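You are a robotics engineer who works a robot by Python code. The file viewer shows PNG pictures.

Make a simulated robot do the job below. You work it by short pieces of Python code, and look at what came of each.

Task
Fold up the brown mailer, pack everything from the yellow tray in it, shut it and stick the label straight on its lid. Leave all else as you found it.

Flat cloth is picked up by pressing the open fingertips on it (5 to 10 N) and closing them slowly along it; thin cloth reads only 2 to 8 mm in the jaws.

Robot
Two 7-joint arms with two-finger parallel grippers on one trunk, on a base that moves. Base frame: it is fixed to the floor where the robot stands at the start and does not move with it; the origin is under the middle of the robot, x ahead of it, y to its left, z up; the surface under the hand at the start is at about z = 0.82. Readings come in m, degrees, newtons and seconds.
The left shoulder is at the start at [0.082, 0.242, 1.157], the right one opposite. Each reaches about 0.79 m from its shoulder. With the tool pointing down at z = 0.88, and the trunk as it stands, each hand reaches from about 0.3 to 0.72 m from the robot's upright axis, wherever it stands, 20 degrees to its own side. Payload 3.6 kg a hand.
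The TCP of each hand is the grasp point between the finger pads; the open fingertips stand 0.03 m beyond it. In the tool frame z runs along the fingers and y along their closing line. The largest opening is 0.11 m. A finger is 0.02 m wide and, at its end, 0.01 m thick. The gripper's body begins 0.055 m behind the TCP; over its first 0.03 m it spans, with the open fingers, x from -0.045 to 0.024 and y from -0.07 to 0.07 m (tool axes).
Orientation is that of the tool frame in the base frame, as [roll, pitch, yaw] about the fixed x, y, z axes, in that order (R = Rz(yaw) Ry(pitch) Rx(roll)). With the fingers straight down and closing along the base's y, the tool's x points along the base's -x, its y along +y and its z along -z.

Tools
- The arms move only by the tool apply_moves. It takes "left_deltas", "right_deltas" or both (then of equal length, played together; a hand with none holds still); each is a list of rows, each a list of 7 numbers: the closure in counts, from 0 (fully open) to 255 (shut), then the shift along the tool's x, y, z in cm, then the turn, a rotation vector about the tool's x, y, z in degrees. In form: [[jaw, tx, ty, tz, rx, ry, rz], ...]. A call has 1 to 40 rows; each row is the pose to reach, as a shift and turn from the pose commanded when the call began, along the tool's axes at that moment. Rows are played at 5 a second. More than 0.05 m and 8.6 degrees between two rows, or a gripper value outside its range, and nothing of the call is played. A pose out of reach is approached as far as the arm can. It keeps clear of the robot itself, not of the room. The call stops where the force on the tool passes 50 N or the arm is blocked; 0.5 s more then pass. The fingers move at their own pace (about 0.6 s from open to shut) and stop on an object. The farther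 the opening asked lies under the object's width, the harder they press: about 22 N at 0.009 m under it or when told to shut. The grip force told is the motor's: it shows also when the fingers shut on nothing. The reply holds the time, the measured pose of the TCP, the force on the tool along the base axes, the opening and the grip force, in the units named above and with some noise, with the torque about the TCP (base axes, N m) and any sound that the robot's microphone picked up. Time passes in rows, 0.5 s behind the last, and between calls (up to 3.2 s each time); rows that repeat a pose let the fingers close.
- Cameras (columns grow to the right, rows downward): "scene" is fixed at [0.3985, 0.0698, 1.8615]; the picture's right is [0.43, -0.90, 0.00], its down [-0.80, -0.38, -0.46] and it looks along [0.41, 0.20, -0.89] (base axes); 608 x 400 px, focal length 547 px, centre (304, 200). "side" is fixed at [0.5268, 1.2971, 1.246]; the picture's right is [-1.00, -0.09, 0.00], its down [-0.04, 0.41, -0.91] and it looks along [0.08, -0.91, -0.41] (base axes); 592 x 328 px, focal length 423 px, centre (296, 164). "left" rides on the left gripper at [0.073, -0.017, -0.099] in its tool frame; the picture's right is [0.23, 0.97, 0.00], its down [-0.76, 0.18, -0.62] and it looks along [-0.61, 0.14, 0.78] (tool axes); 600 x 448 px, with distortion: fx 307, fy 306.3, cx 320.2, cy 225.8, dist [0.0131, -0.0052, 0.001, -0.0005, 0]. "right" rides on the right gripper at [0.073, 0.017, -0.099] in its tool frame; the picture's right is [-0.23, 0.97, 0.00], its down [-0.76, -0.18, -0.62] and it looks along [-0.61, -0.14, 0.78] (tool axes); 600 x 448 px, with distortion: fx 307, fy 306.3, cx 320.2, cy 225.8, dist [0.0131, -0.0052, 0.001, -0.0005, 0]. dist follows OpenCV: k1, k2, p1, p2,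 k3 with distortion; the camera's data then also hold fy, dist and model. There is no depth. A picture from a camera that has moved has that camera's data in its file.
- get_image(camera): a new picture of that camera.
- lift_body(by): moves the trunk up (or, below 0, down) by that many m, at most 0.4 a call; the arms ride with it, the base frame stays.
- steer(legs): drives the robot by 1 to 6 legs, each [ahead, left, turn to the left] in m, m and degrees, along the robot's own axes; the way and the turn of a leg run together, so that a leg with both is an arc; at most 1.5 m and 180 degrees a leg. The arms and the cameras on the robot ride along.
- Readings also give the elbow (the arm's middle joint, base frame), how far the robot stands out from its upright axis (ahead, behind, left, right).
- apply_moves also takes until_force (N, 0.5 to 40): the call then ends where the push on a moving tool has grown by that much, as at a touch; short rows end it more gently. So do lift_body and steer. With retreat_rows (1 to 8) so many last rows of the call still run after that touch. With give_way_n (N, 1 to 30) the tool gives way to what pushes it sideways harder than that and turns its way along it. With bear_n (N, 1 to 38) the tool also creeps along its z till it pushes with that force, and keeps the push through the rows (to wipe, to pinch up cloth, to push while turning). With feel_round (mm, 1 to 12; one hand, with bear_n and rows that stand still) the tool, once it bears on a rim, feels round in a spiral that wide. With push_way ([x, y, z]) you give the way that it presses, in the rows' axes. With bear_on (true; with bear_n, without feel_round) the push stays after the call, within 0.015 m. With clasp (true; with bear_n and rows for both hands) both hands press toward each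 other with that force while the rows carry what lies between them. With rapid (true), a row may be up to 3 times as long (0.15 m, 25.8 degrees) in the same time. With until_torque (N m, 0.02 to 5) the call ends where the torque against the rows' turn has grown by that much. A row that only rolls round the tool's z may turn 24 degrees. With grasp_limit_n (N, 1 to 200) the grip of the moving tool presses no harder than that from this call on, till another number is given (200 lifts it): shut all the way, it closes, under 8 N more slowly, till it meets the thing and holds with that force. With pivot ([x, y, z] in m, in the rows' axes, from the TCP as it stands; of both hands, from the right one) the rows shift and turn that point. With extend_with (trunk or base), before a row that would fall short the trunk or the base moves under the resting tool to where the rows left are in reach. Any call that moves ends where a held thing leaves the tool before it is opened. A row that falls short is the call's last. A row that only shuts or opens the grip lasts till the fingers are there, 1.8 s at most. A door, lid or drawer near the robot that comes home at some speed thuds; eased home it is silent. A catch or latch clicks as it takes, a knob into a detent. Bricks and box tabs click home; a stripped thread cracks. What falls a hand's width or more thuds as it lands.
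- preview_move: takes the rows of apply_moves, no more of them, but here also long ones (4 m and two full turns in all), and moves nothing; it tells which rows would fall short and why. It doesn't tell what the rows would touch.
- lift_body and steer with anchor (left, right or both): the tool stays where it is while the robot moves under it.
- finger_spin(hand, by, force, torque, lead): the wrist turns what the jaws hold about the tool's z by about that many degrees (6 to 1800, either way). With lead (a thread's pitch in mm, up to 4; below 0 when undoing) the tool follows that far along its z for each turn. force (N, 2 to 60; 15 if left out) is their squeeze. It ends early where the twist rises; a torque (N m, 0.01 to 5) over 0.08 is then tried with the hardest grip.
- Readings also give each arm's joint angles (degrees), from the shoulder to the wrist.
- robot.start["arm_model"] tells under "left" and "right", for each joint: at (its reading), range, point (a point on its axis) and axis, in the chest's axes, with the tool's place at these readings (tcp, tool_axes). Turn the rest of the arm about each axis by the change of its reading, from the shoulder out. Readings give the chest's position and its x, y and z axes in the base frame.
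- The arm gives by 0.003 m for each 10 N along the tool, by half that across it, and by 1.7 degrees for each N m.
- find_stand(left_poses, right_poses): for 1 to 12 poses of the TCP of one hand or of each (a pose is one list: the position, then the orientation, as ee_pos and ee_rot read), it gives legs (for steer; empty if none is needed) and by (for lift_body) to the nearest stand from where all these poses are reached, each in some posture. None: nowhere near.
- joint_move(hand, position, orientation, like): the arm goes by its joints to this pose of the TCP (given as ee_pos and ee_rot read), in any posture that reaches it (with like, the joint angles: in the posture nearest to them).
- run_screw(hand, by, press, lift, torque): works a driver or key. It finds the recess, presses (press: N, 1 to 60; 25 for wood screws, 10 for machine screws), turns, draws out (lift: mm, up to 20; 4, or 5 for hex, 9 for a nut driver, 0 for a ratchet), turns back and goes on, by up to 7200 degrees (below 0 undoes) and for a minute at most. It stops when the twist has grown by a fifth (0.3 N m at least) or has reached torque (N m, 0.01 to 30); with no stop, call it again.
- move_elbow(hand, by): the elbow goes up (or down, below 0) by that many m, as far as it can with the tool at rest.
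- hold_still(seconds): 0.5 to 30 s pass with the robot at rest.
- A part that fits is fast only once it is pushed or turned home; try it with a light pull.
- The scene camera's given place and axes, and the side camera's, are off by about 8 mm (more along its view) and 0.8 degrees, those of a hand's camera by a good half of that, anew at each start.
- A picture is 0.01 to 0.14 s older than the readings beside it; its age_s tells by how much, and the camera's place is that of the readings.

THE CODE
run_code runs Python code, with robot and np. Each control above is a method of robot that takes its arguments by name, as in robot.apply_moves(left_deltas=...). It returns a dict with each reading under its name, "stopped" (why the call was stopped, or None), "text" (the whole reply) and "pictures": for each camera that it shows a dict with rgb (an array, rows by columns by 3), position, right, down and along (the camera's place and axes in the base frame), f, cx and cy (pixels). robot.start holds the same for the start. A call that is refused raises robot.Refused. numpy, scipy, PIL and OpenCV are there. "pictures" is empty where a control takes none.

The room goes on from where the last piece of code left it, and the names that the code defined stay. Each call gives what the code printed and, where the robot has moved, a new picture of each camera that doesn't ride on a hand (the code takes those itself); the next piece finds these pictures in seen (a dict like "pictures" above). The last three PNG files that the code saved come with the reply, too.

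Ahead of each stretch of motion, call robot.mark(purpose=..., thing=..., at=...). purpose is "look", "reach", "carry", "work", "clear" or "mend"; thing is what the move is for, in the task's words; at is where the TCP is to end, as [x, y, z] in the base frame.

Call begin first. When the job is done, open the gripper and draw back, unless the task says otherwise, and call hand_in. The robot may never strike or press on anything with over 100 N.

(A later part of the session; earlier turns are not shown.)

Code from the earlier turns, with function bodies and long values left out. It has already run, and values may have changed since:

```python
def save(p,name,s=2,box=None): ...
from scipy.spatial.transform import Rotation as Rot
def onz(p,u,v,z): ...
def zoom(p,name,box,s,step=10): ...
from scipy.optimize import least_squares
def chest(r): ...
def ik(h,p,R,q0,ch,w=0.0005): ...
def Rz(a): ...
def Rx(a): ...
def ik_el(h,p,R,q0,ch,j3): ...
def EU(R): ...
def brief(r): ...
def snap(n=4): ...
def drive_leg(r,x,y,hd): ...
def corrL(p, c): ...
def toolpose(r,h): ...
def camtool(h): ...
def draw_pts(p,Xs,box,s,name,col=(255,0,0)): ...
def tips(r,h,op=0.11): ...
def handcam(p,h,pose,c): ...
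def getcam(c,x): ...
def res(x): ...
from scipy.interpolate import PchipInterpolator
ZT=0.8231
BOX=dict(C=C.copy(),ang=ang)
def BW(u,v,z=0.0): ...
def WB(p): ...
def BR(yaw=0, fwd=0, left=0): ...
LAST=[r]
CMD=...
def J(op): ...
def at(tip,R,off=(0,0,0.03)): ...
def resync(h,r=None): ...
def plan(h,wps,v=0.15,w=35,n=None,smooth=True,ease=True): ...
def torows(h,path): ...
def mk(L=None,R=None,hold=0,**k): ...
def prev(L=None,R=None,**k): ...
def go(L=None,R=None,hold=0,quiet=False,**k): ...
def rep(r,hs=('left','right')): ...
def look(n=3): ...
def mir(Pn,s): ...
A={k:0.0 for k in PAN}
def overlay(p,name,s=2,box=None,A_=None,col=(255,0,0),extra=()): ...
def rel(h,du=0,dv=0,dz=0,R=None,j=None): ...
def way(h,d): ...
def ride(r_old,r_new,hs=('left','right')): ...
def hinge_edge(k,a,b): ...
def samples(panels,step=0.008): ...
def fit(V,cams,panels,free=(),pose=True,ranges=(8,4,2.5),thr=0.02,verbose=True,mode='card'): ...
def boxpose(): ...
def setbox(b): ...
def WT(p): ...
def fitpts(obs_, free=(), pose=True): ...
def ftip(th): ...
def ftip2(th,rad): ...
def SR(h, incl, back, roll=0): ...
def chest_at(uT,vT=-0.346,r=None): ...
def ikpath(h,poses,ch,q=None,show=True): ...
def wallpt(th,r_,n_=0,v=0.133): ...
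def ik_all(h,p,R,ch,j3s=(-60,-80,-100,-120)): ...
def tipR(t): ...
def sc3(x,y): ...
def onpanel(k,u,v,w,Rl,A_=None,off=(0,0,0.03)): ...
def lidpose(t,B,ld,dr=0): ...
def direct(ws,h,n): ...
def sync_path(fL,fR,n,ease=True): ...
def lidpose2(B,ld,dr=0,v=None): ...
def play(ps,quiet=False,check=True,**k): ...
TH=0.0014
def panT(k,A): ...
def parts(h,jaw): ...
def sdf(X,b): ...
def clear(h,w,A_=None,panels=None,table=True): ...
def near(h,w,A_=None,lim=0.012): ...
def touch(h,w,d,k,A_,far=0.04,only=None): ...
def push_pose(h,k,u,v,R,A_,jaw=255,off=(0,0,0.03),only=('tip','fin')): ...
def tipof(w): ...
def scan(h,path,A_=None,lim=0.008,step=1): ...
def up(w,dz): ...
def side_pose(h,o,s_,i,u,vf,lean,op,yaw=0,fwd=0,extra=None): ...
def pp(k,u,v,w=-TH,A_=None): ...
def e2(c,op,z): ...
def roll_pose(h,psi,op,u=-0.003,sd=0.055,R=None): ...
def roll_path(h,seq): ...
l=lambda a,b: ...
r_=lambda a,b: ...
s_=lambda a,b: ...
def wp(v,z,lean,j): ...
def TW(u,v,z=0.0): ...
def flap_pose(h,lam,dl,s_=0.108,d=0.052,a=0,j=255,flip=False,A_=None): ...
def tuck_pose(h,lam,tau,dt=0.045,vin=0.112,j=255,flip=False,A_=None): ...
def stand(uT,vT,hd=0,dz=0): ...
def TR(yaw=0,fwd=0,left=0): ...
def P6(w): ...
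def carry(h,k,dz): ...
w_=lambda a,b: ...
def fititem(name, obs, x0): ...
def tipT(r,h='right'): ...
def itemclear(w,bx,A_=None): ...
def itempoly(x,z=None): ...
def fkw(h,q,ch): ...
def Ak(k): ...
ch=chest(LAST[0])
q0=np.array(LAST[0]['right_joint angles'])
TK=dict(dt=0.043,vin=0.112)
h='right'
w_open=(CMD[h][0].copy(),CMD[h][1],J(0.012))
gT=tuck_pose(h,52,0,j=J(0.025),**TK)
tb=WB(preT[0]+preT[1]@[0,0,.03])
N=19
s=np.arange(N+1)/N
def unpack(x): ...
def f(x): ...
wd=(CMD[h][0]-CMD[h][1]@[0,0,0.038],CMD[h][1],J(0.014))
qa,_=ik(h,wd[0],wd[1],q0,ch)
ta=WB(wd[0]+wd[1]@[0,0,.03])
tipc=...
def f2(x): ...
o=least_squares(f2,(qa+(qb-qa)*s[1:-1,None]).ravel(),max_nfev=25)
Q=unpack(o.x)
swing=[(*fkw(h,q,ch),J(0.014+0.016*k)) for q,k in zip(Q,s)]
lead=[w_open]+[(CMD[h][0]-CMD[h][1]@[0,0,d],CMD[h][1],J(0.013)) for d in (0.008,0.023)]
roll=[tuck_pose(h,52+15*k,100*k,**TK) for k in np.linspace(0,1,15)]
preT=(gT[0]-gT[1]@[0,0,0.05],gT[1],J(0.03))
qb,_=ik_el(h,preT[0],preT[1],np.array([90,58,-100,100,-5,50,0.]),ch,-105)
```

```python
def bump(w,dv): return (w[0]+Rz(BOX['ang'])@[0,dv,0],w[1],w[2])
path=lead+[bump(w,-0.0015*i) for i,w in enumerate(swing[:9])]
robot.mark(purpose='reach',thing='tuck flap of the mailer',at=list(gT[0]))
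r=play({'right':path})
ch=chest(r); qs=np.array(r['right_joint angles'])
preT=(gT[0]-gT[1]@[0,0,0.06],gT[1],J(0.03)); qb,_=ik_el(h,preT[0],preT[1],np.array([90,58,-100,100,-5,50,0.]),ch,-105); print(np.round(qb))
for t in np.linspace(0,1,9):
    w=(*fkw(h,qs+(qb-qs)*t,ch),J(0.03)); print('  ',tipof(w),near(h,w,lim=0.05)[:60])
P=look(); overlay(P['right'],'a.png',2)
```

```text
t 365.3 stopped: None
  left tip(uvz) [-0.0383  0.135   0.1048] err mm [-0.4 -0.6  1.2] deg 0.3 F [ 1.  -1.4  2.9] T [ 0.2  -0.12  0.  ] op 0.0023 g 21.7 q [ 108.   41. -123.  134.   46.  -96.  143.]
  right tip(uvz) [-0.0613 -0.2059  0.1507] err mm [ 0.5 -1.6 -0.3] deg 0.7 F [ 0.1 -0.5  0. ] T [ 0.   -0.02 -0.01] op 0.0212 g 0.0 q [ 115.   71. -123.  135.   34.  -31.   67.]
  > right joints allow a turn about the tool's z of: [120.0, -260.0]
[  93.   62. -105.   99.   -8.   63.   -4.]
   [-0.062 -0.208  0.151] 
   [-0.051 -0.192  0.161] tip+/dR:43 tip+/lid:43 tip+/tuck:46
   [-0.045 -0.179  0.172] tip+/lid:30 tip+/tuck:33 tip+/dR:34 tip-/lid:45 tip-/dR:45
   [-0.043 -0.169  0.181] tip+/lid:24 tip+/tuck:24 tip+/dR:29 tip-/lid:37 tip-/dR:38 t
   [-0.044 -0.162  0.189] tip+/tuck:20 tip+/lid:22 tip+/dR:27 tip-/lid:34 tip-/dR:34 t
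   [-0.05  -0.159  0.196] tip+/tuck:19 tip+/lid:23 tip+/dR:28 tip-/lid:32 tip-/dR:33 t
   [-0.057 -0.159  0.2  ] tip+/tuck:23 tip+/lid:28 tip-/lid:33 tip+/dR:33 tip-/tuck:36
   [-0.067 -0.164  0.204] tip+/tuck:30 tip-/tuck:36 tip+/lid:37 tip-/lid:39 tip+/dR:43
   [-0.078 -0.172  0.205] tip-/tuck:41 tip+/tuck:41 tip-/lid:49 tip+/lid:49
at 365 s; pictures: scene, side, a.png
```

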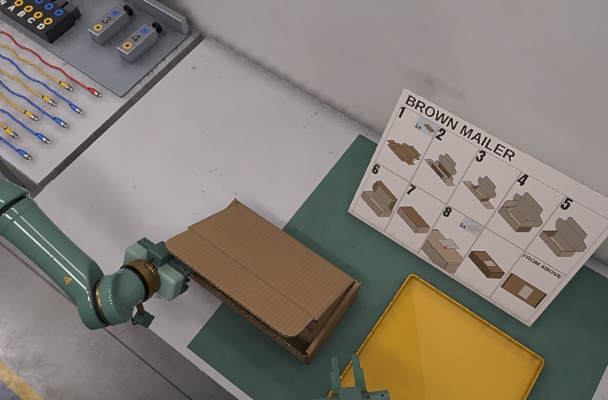

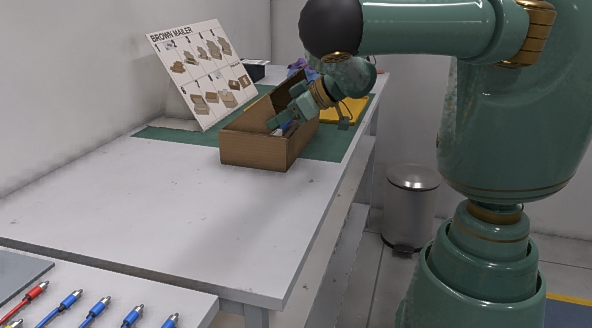

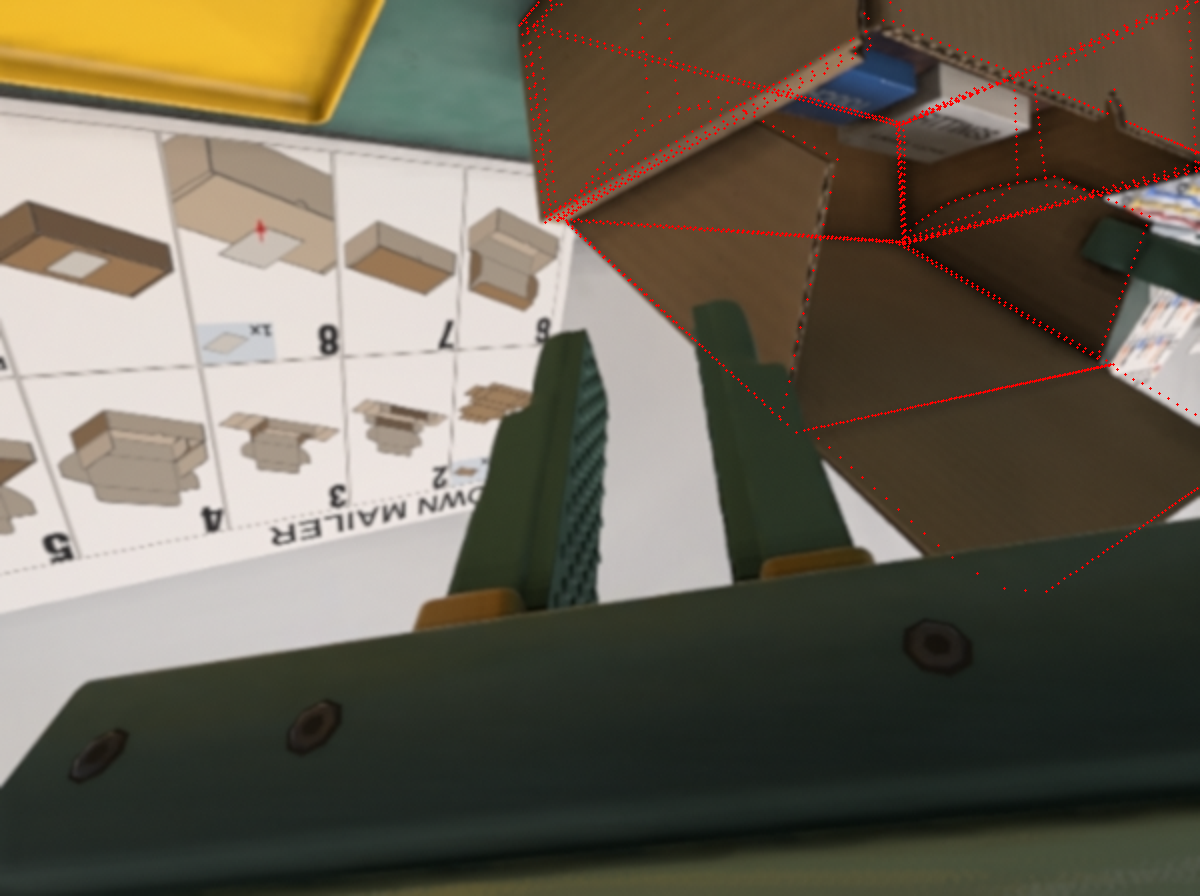

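```python
preT=(gT[0]-gT[1]@[0,0,0.068],gT[1],CMD['right'][2]); qb,_=ik_el(h,preT[0],preT[1],qb,ch,-105)
r=robot.joint_move(hand='right',position=[float(a) for a in preT[0]],orientation=[float(a) for a in EU(preT[1])],like=[float(a) for a in qb])
LAST[0]=r; CMD['right'][0]=preT[0].copy(); CMD['right'][1]=preT[1]; rep(r)
P=look(5)
fit(P,['scene','side','right'],['B','lid','tuck','dR','oR','oL','F'],free=('B','F','lid','tuck'),pose=True,ranges=(3,2,1.5))
overlay(P['right'],'a.png',2); overlay(P['scene'],'c.png',3,(150,110,450,400))
```

```text
t 367.6 stopped: None
  left tip(uvz) [-0.0383  0.135   0.1047] err mm [-0.4 -0.6  1.1] deg 0.3 F [-0.2 -1.1  2.5] T [ 0.2  -0.13 -0.03] op 0.0023 g 22.0 q [ 107.   41. -124.  133.   45.  -95.  144.]
  right tip(uvz) [-0.0769 -0.1812  0.2056] err mm [ 0.9 -1.2 -0. ] deg 0.4 F [-0.1  0.8 -0.1] T [-0.01 -0.02  0.  ] op 0.0212 g 0.0 q [  90.   63. -102.   98.  -11.   65.   -4.]
fit [0.6804 0.2657] -12.06 {'B': np.float64(101.4), 'F': np.float64(87.3), 'lid': np.float64(37.4), 'tuck': np.float64(-1.0)} n 170 inl 154
at 368 s; pictures: scene, side, a.png, c.png
```

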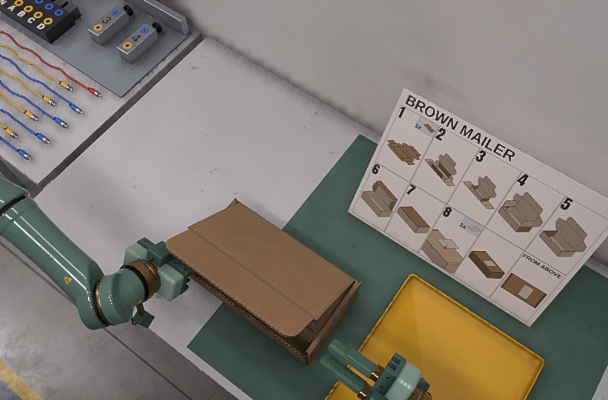

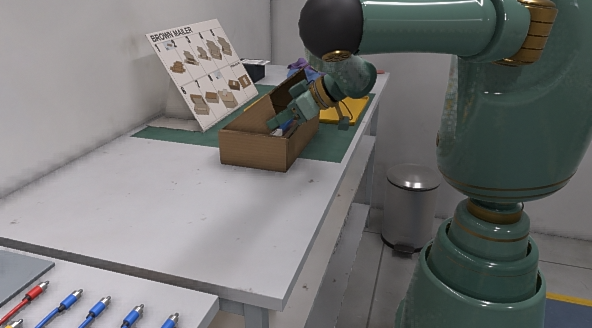

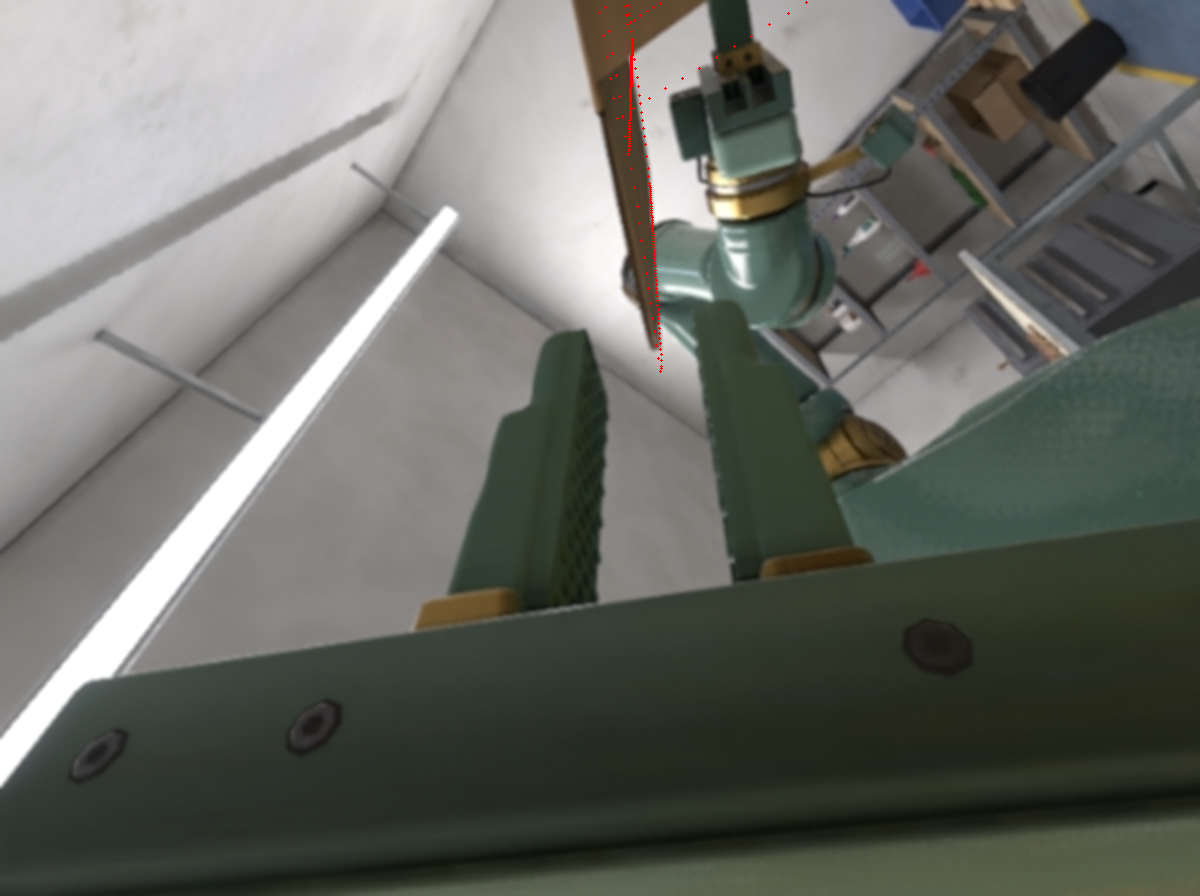

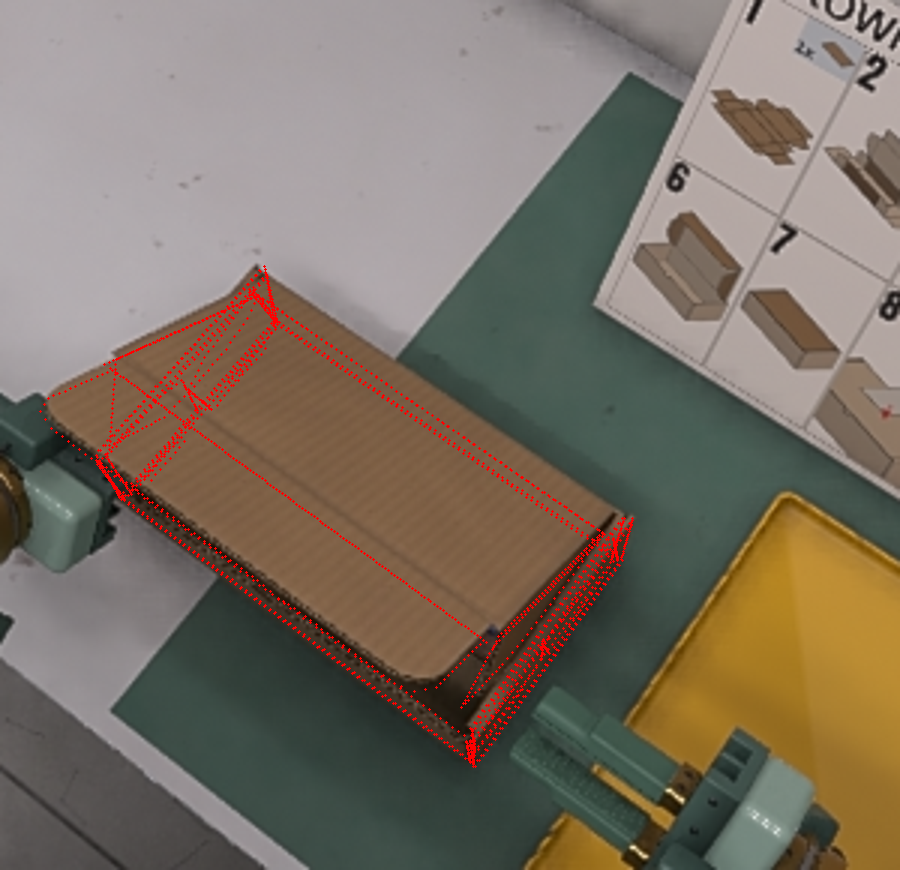

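```python
BOX['C']=np.array([0.6785,0.2685,0]); BOX['ang']=-11.81; A.update(B=90.2,F=85.1,lid=52,tuck=0)
overlay(P['right'],'a.png',5,(250,0,400,200)); overlay(P['scene'],'c.png',5,(150,185,380,375)); overlay(P['left'],'b.png',2)
```

```text
at 368 s; pictures: a.png, c.png, b.png
```

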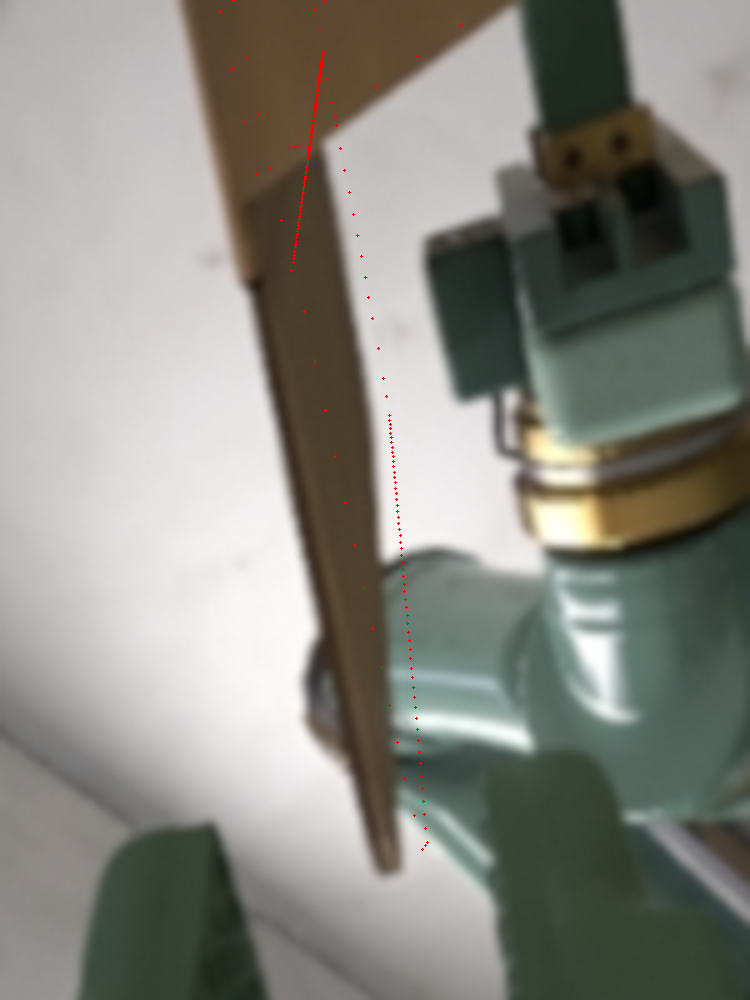

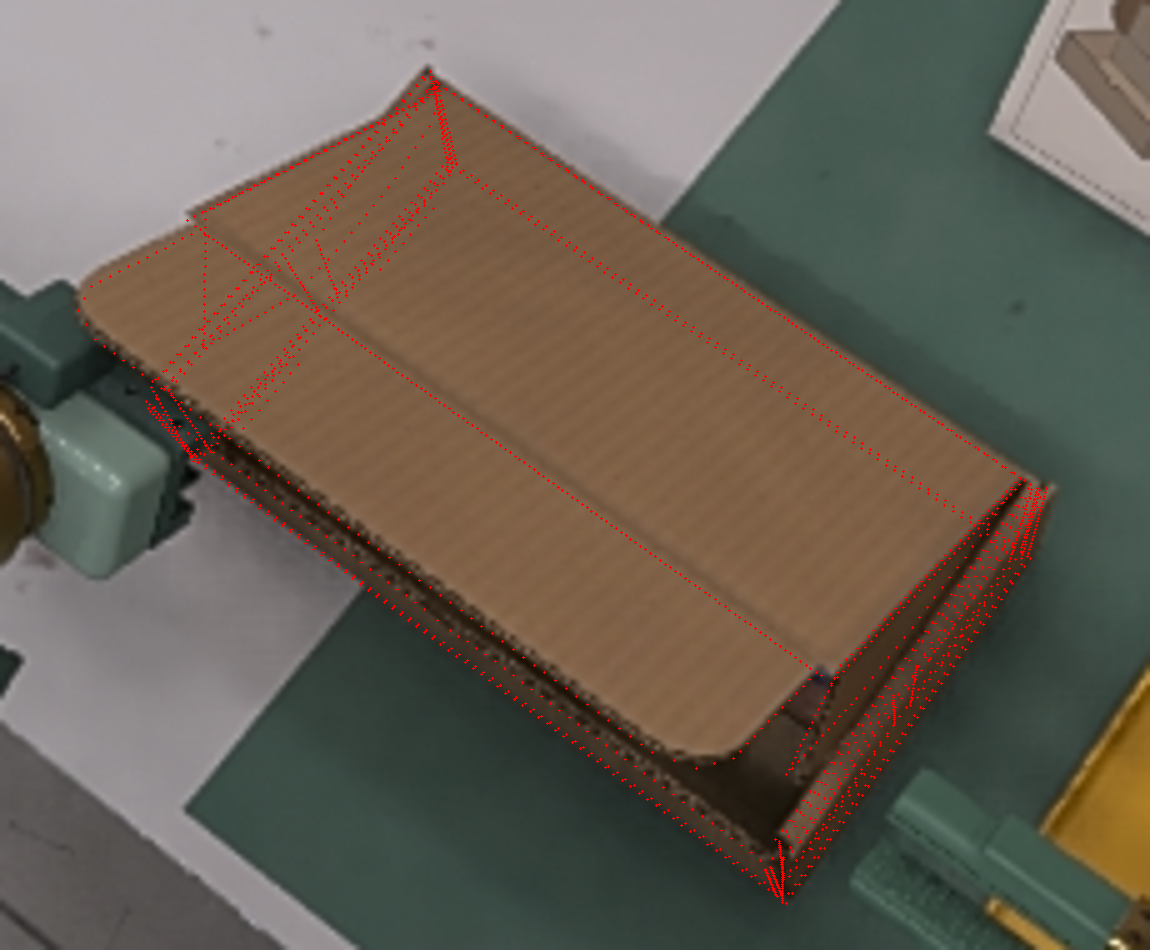

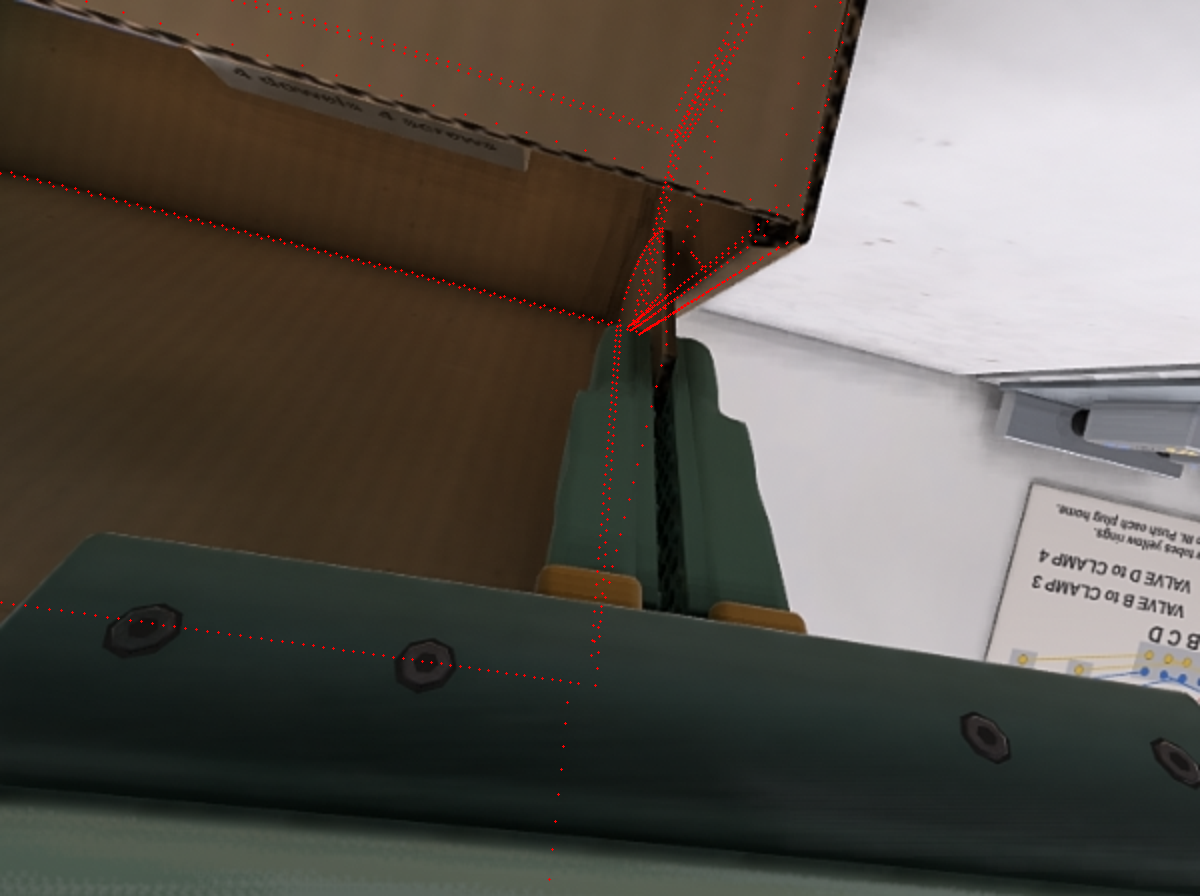

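```python
A['lid']=50.7
gT=tuck_pose('right',50.7,0,j=J(0.018),dt=0.044,vin=0.112)
robot.mark(purpose='reach',thing='tuck flap of the mailer',at=list(gT[0]))
path=plan('right',[gT],v=0.08); r=play({'right':path+[(gT[0],gT[1],255)]})
assert not r['stopped'] and 0.001<r['right_opening']<0.005
P=look(); overlay(P['right'],'a.png',2)
# plan the next stretch, no motion yet
cL=CMD['left']; Rp=BR(0,18,0)
leadL=[(cL[0].copy(),cL[1],J(0.012))]+[(cL[0]-cL[1]@[0,0,d],cL[1],J(0.013)) for d in (0.008,0.023)]
keep=list(cL); CMD['left']=list(leadL[-1])
wl=[(keep[0]-keep[1]@[0,0,0.04]+Rz(BOX['ang'])@[0,0.006,0],keep[1],J(0.013)),(at(BW(-0.072,0.185,0.135),BR(0,52,0)),BR(0,52,0),J(0.01)),(at(BW(-0.06,0.205,0.175),BR(0,42,0)),BR(0,42,0),J(0.005)),(at(BW(-0.045,0.15,0.205),BR(0,30,0)),BR(0,30,0),255),(at(BW(-0.035,0.07,0.195),BR(0,22,0)),BR(0,22,0),255),(at(BW(-0.032,0.035,0.168),Rp),Rp,255)]
n=18; restL=plan('left',wl,n=n+3); CMD['left']=keep
pl=leadL+restL
s=np.arange(1,n+1)/n; s=0.7*s+0.3*(3*s*s-2*s**3)
ang=[(50.7,0)]*6+[(50.7+9.3*k,102*k) for k in s]
pr=[tuck_pose('right',a,b,dt=0.044,vin=0.112) for a,b in ang]
for i,(wl_,wr_,(a,b)) in enumerate(zip(pl,pr,ang)):
    A_={**A,'lid':a,'tuck':b}; print(i,round(a),round(b),tipof(wl_),near('left',wl_,A_,0.015),'|',near('right',(*wr_[:2],J(0.003)),A_,0.006).replace('tip+/tuck:0','').replace('tip-/tuck:0',''))
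print(robot.preview_move(left_deltas=torows('left',pl),right_deltas=torows('right',pr))['text'])
```

```text
t 369.5 stopped: None
  left tip(uvz) [-0.0384  0.1349  0.1043] err mm [-0.5 -0.6  0.7] deg 0.1 F [0.3 1.  3.1] T [0.15 0.11 0.09] op 0.0023 g 22.1 q [ 107.   41. -124.  133.   45.  -96.  144.]
  right tip(uvz) [-0.0754 -0.1123  0.2093] err mm [ 0.5 -0.3 -0.2] deg 0.3 F [-1.5  0.8  1.2] T [-0.07  0.05  0.01] op 0.0019 g 21.8 q [  90.   55. -100.  101.   -6.   52.    2.]
  > right joints allow a turn about the tool's z of: [200.0, -210.0]
0 51 0 [-0.038  0.136  0.104] tip-/dL:5 tip+/dL:5 fin-/dL:6 fin+/dL:6 tip+/oL:12 tip+/sL:12 tip+/iL:12 |  
1 51 0 [-0.045  0.135  0.108] tip-/dL:5 tip+/dL:5 fin-/dL:12 fin+/dL:12 |  
2 51 0 [-0.057  0.135  0.116] tip-/dL:5 tip+/dL:5 |  
3 51 0 [-0.068  0.138  0.123] tip-/dL:9 tip+/dL:12 |  
4 51 0 [-0.072  0.145  0.127] tip-/dL:13 |  
5 51 0 [-0.073  0.158  0.13 ]  |  
6 51 4 [-0.073  0.174  0.132]  |  
7 52 9 [-0.072  0.186  0.135]  |  
8 52 14 [-0.069  0.194  0.145]  |  
9 52 20 [-0.064  0.201  0.16 ]  |  
10 53 26 [-0.06   0.205  0.174]  |  
11 54 32 [-0.057  0.201  0.184]  |  
12 54 38 [-0.053  0.188  0.194]  |  
13 55 44 [-0.049  0.17   0.202]  |  
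14 55 51 [-0.045  0.152  0.205]  |  
15 56 58 [-0.043  0.137  0.204]  |  
16 57 64 [-0.041  0.121  0.203]  |  
17 57 70 [-0.039  0.104  0.201]  |  
18 58 76 [-0.037  0.089  0.199]  |  
19 58 82 [-0.036  0.075  0.196]  |  
20 59 88 [-0.034  0.063  0.192]  |   fin+/dR:5
21 59 93 [-0.033  0.052  0.185]  |   fin+/dR:4 tip+/dR:4
22 60 98 [-0.033  0.043  0.177]  |   tip+/dR:1 fin+/dR:4
23 60 102 [-0.032  0.035  0.168] tip+/lid:10 tip-/lid:10 tip+/tuck:14 tip-/tuck:14 | tip+/dR:-2   fin+/dR:4
every row is in reach
at 369 s; pictures: scene, side, a.png
```

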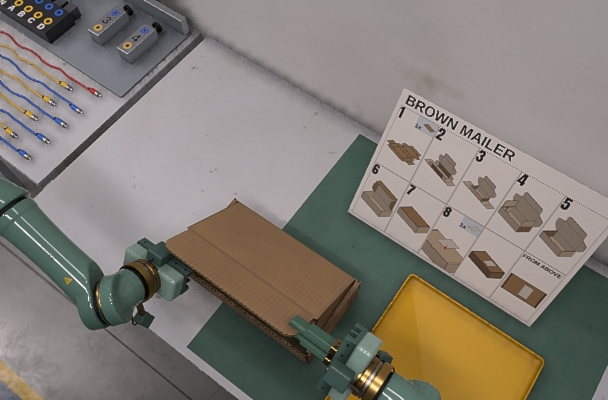

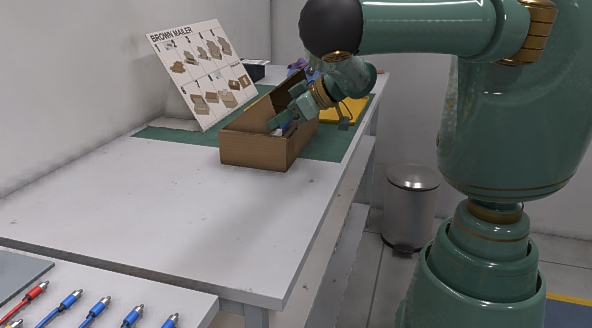

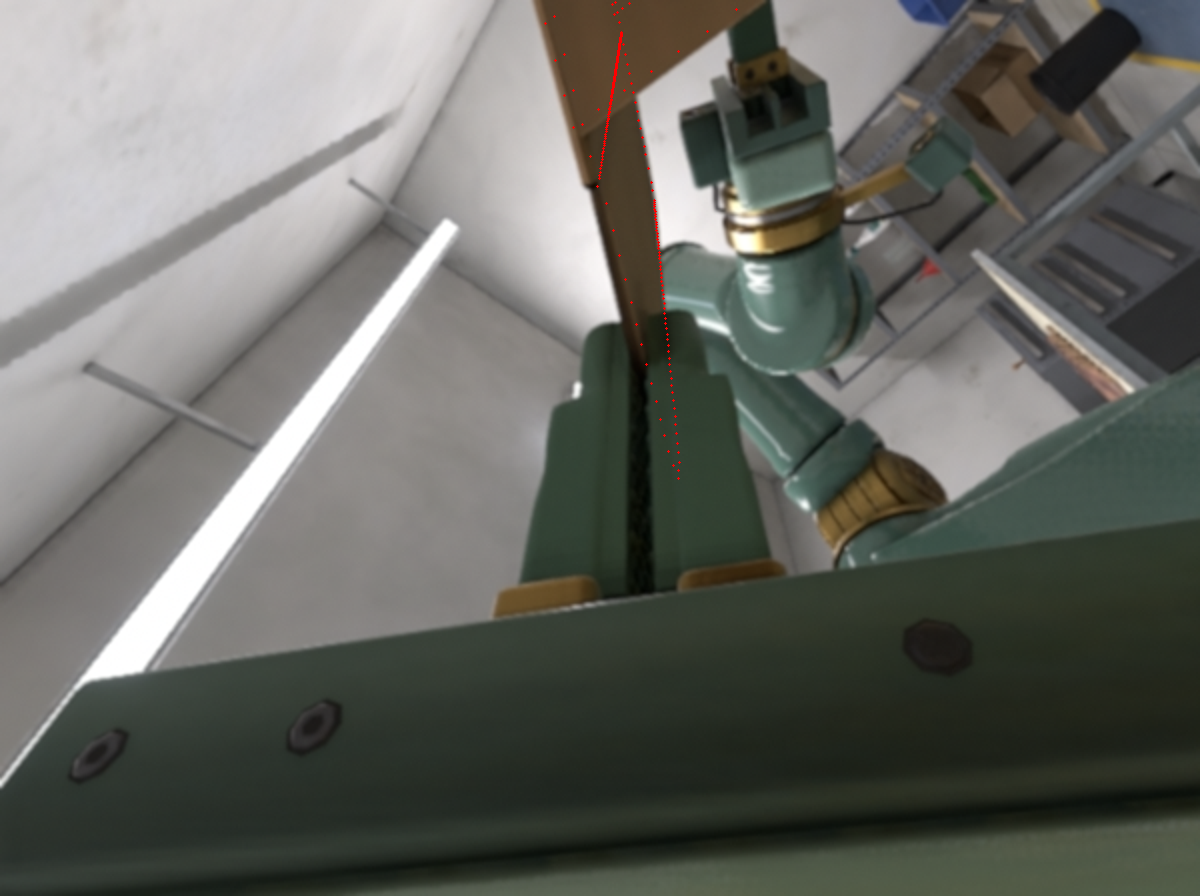

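```python
robot.mark(purpose='work',thing='tuck flap of the mailer',at=list(pr[-1][0]))
r=play({'left':pl,'right':pr})
A.update(lid=60,tuck=102)
P=look(5); overlay(P['right'],'a.png',2); overlay(P['side'],'b.png',7,(200,60,350,180)); overlay(P['left'],'c.png',2)
```

```text
t 375.3 stopped: None
  left tip(uvz) [-0.0324  0.0348  0.1675] err mm [-0.4 -0.2 -0.5] deg 0.0 F [ 1.2  0.3 -1.4] T [ 0.02  0.   -0.02] op 0.0 g 17.6 q [ 123.   21. -111.  103.  115.  -84.  104.]
  right tip(uvz) [-0.0697 -0.112   0.1195] err mm [0.1 0.  0.7] deg 0.4 F [ 0.  -0.1 -1.1] T [ 0.1   0.31 -0.01] op 0.002 g 21.7 q [  60.   49.  -73.   90.  -30.   60. -106.]
  > left joints allow a turn about the tool's z of: [290.0, -90.0]
  > right joints allow a turn about the tool's z of: [320.0, -80.0]
at 375 s; pictures: scene, side, a.png, b.png, c.png
```

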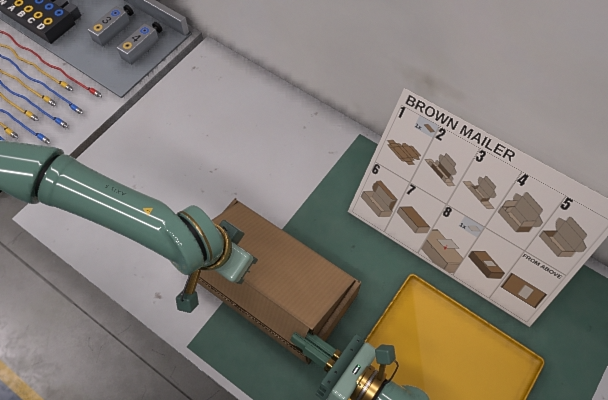

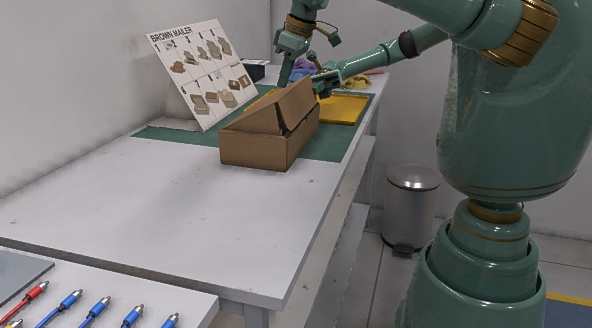

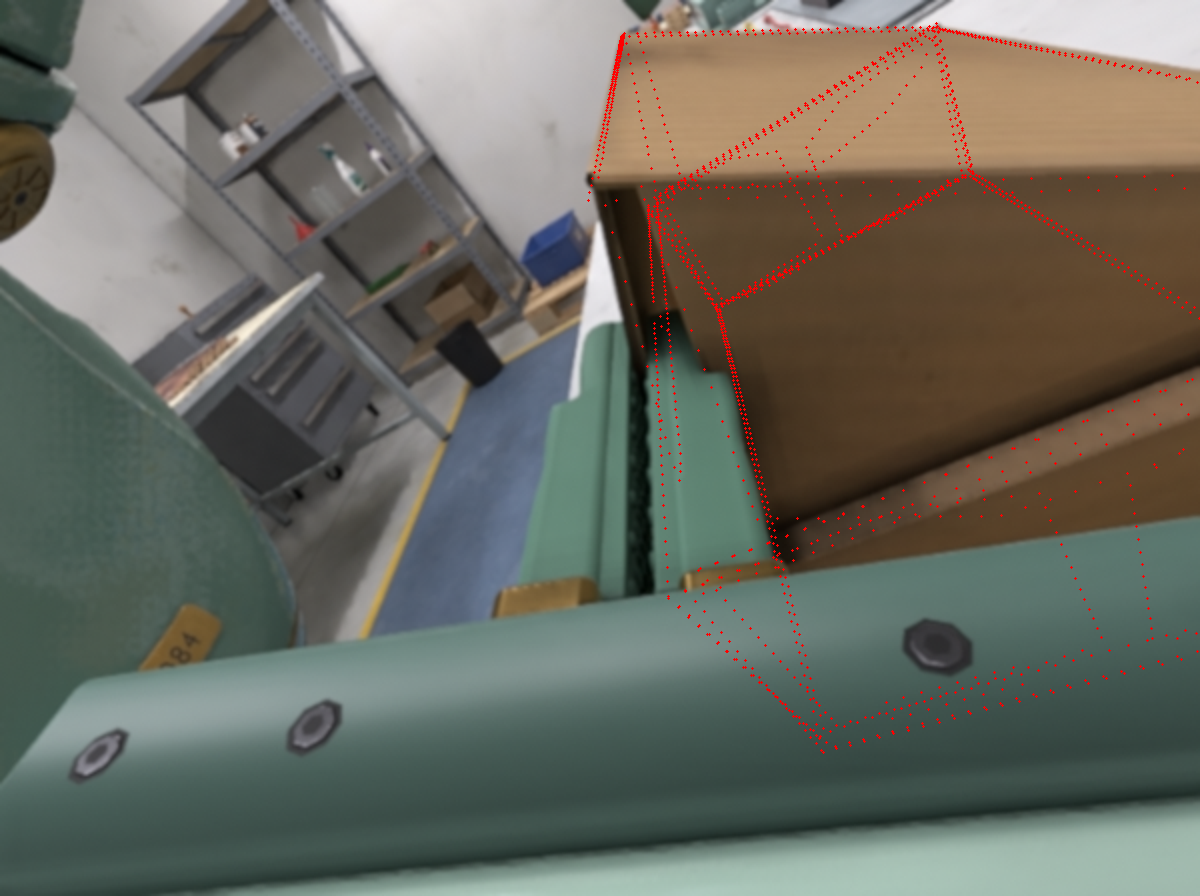

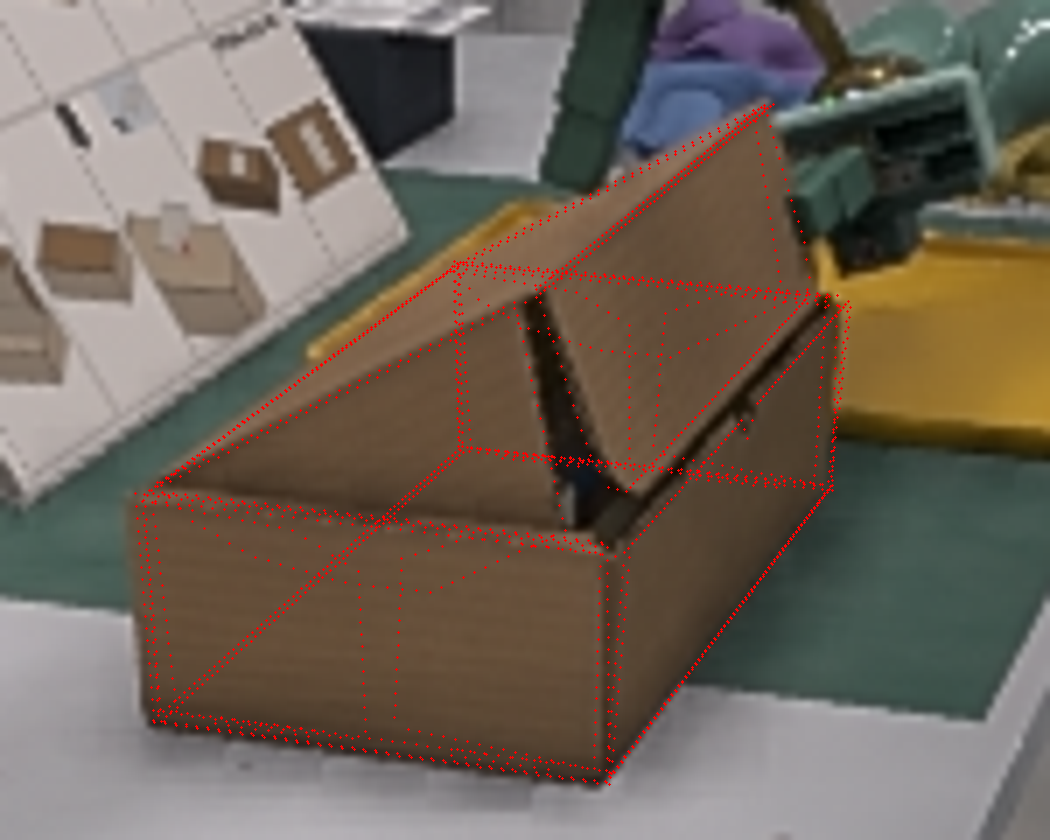

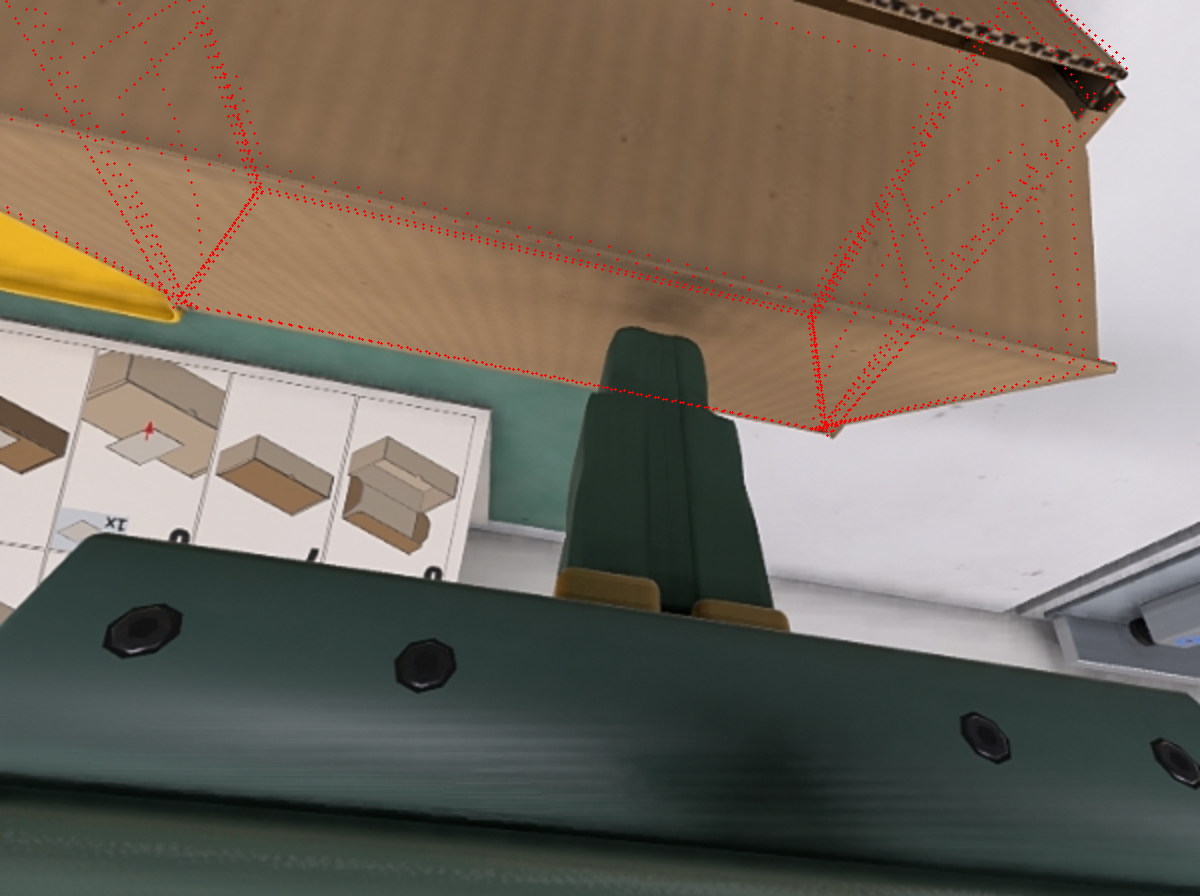

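```python
zoom(P['left'],'a.png',(390,0,580,70),6)
print('cam',WB(P['left']['position']))
print('model tuck tip outer',pp('tuck',0.399,0.1,-2*TH),'front top inner',pp('F',-0.164,0.1,0),'outer',pp('F',-0.164,0.1,-2*TH))
zt=pp('tuck',0.399,0.1,-2*TH)[2]
for px in [(400,0.5),(460,18),(500,30)]: print('tuck',np.round(WB(onz(P['left'],*px,ZT+zt)),4))
for px in [(440,3),(480,16),(540,36)]: print('wall',np.round(WB(onz(P['left'],*px,ZT+0.0804)),4))
for l_,t_ in [(62,102),(63,102),(64,102),(65,101),(66,100),(67,99),(68,98)]:
    A_={**A,'lid':l_,'tuck':t_}; w=tuck_pose('right',l_,t_,dt=0.044,vin=0.112,j=J(0.003)); print(l_,t_,np.round(pp('tuck',0.399,0.1,-2*TH,A_),4),near('right',w,A_,0.006))
```

```text
cam [-0.13714216  0.01573772  0.26294721]
model tuck tip outer [-0.08052456  0.1         0.08963662] front top inner [-0.0876093  0.1        0.0804199] outer [-0.09039907  0.1         0.08018073]
tuck [-0.0838  0.0546  0.0896]
tuck [-0.0841  0.0858  0.0896]
tuck [-0.0842  0.1077  0.0896]
wall [-0.0848  0.0762  0.0804]
wall [-0.0846  0.0986  0.0804]
wall [-0.0839  0.1343  0.0804]
62 102 [-0.0807  0.1     0.084 ] tip+/dR:-2 tip+/tuck:0 tip-/tuck:0 fin+/dR:4
63 102 [-0.0807  0.1     0.0811] tip+/dR:-2 tip+/tuck:0 tip-/tuck:0 fin+/dR:4
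64 102 [-0.0807  0.1     0.0783] tip+/dR:-2 tip+/tuck:0 tip-/tuck:0 fin+/dR:4
65 101 [-0.0819  0.1     0.0758] tip+/dR:-1 tip+/tuck:0 tip-/tuck:0 fin+/dR:4
66 100 [-0.083   0.1     0.0733] tip+/dR:-0 tip+/tuck:0 tip-/tuck:0 fin+/dR:4 fin+/oR:5 fin+/sR:5 fin+/iR:5
67 99 [-0.0841  0.1     0.0707] tip-/tuck:0 tip+/tuck:0 tip+/dR:0 fin+/sR:2 fin+/oR:2 fin+/iR:2 fin+/dR:4 tip+/sR:5 tip+/iR:5 fin+/eFR:6
68 98 [-0.0852  0.1     0.0681] fin+/oR:-0 fin+/sR:-0 fin+/iR:0 tip-/tuck:0 tip+/tuck:0 tip+/dR:1 tip+/sR:2 tip+/iR:2 fin+/eFR:3 fin+/dR:4 fin-/oR:4 fin-/sR:4 fin-/iR:4 tip-/sR:6 tip-/iR:6 tip+/oR:6
at 375 s; pictures: a.png
```

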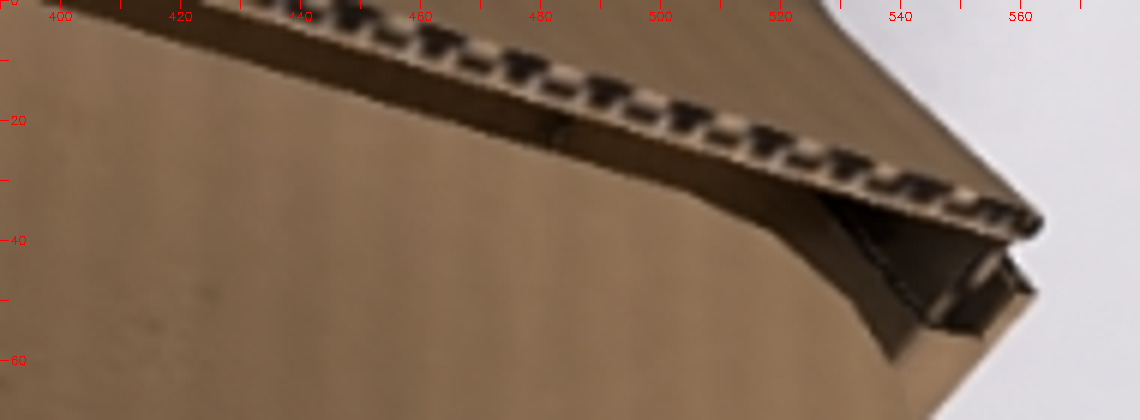

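```python
A['F']=87
seq=[(60.5,103.2),(61.4,104.2),(62.4,104.5),(63.3,104.5),(64.2,104),(65.1,103),(66,102),(66.8,101)]
pr=[tuck_pose('right',a,b,dt=0.044,vin=0.112) for a,b in seq]
def lidpress(lam,gap=0.0,s_=0.138,v=0.035,R=None):
    w=push_pose('left','lid',0.165+s_,v,Rp if R is None else R,{**A,'lid':lam}); return up(w,gap)
gaps=np.linspace(0.010,0.002,len(seq))
pl=[lidpress(a,g) for (a,b),g in zip(seq,gaps)]
print([list(tipof(w)) for w in (pl[0],pl[-1])])
robot.mark(purpose='work',thing='tuck flap of the mailer',at=list(pr[-1][0]))
r=play({'left':pl,'right':pr},until_force=6)
if not r['stopped']: A.update(lid=66.8,tuck=99)
P=look(5); overlay(P['right'],'a.png',2); overlay(P['side'],'b.png',7,(200,60,350,180)); save(P['left'],'c.png',2)
```

```text
[[np.float64(-0.035), np.float64(0.035), np.float64(0.166)], [np.float64(-0.043), np.float64(0.035), np.float64(0.144)]]
t 377.4 stopped: None
  left tip(uvz) [-0.0421  0.0349  0.1452] err mm [ 0.4 -0.1  1. ] deg 0.0 F [-0.5 -0.7 -0.1] T [ 0.   -0.02  0.03] op 0.0 g 17.6 q [ 121.   22. -112.  106.  110.  -82.  107.]
  right tip(uvz) [-0.0729 -0.1119  0.1001] err mm [ 1.1  0.1 -0.7] deg 0.4 F [ 1.7 -0.4  1.7] T [-0.12  0.15  0.04] op 0.002 g 22.1 q [  57.   48.  -72.   88.  -32.   61. -113.]
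  > left joints allow a turn about the tool's z of: [290.0, -90.0]
  > right joints allow a turn about the tool's z of: [330.0, -70.0]
at 377 s; pictures: scene, side, a.png, b.png, c.png
```

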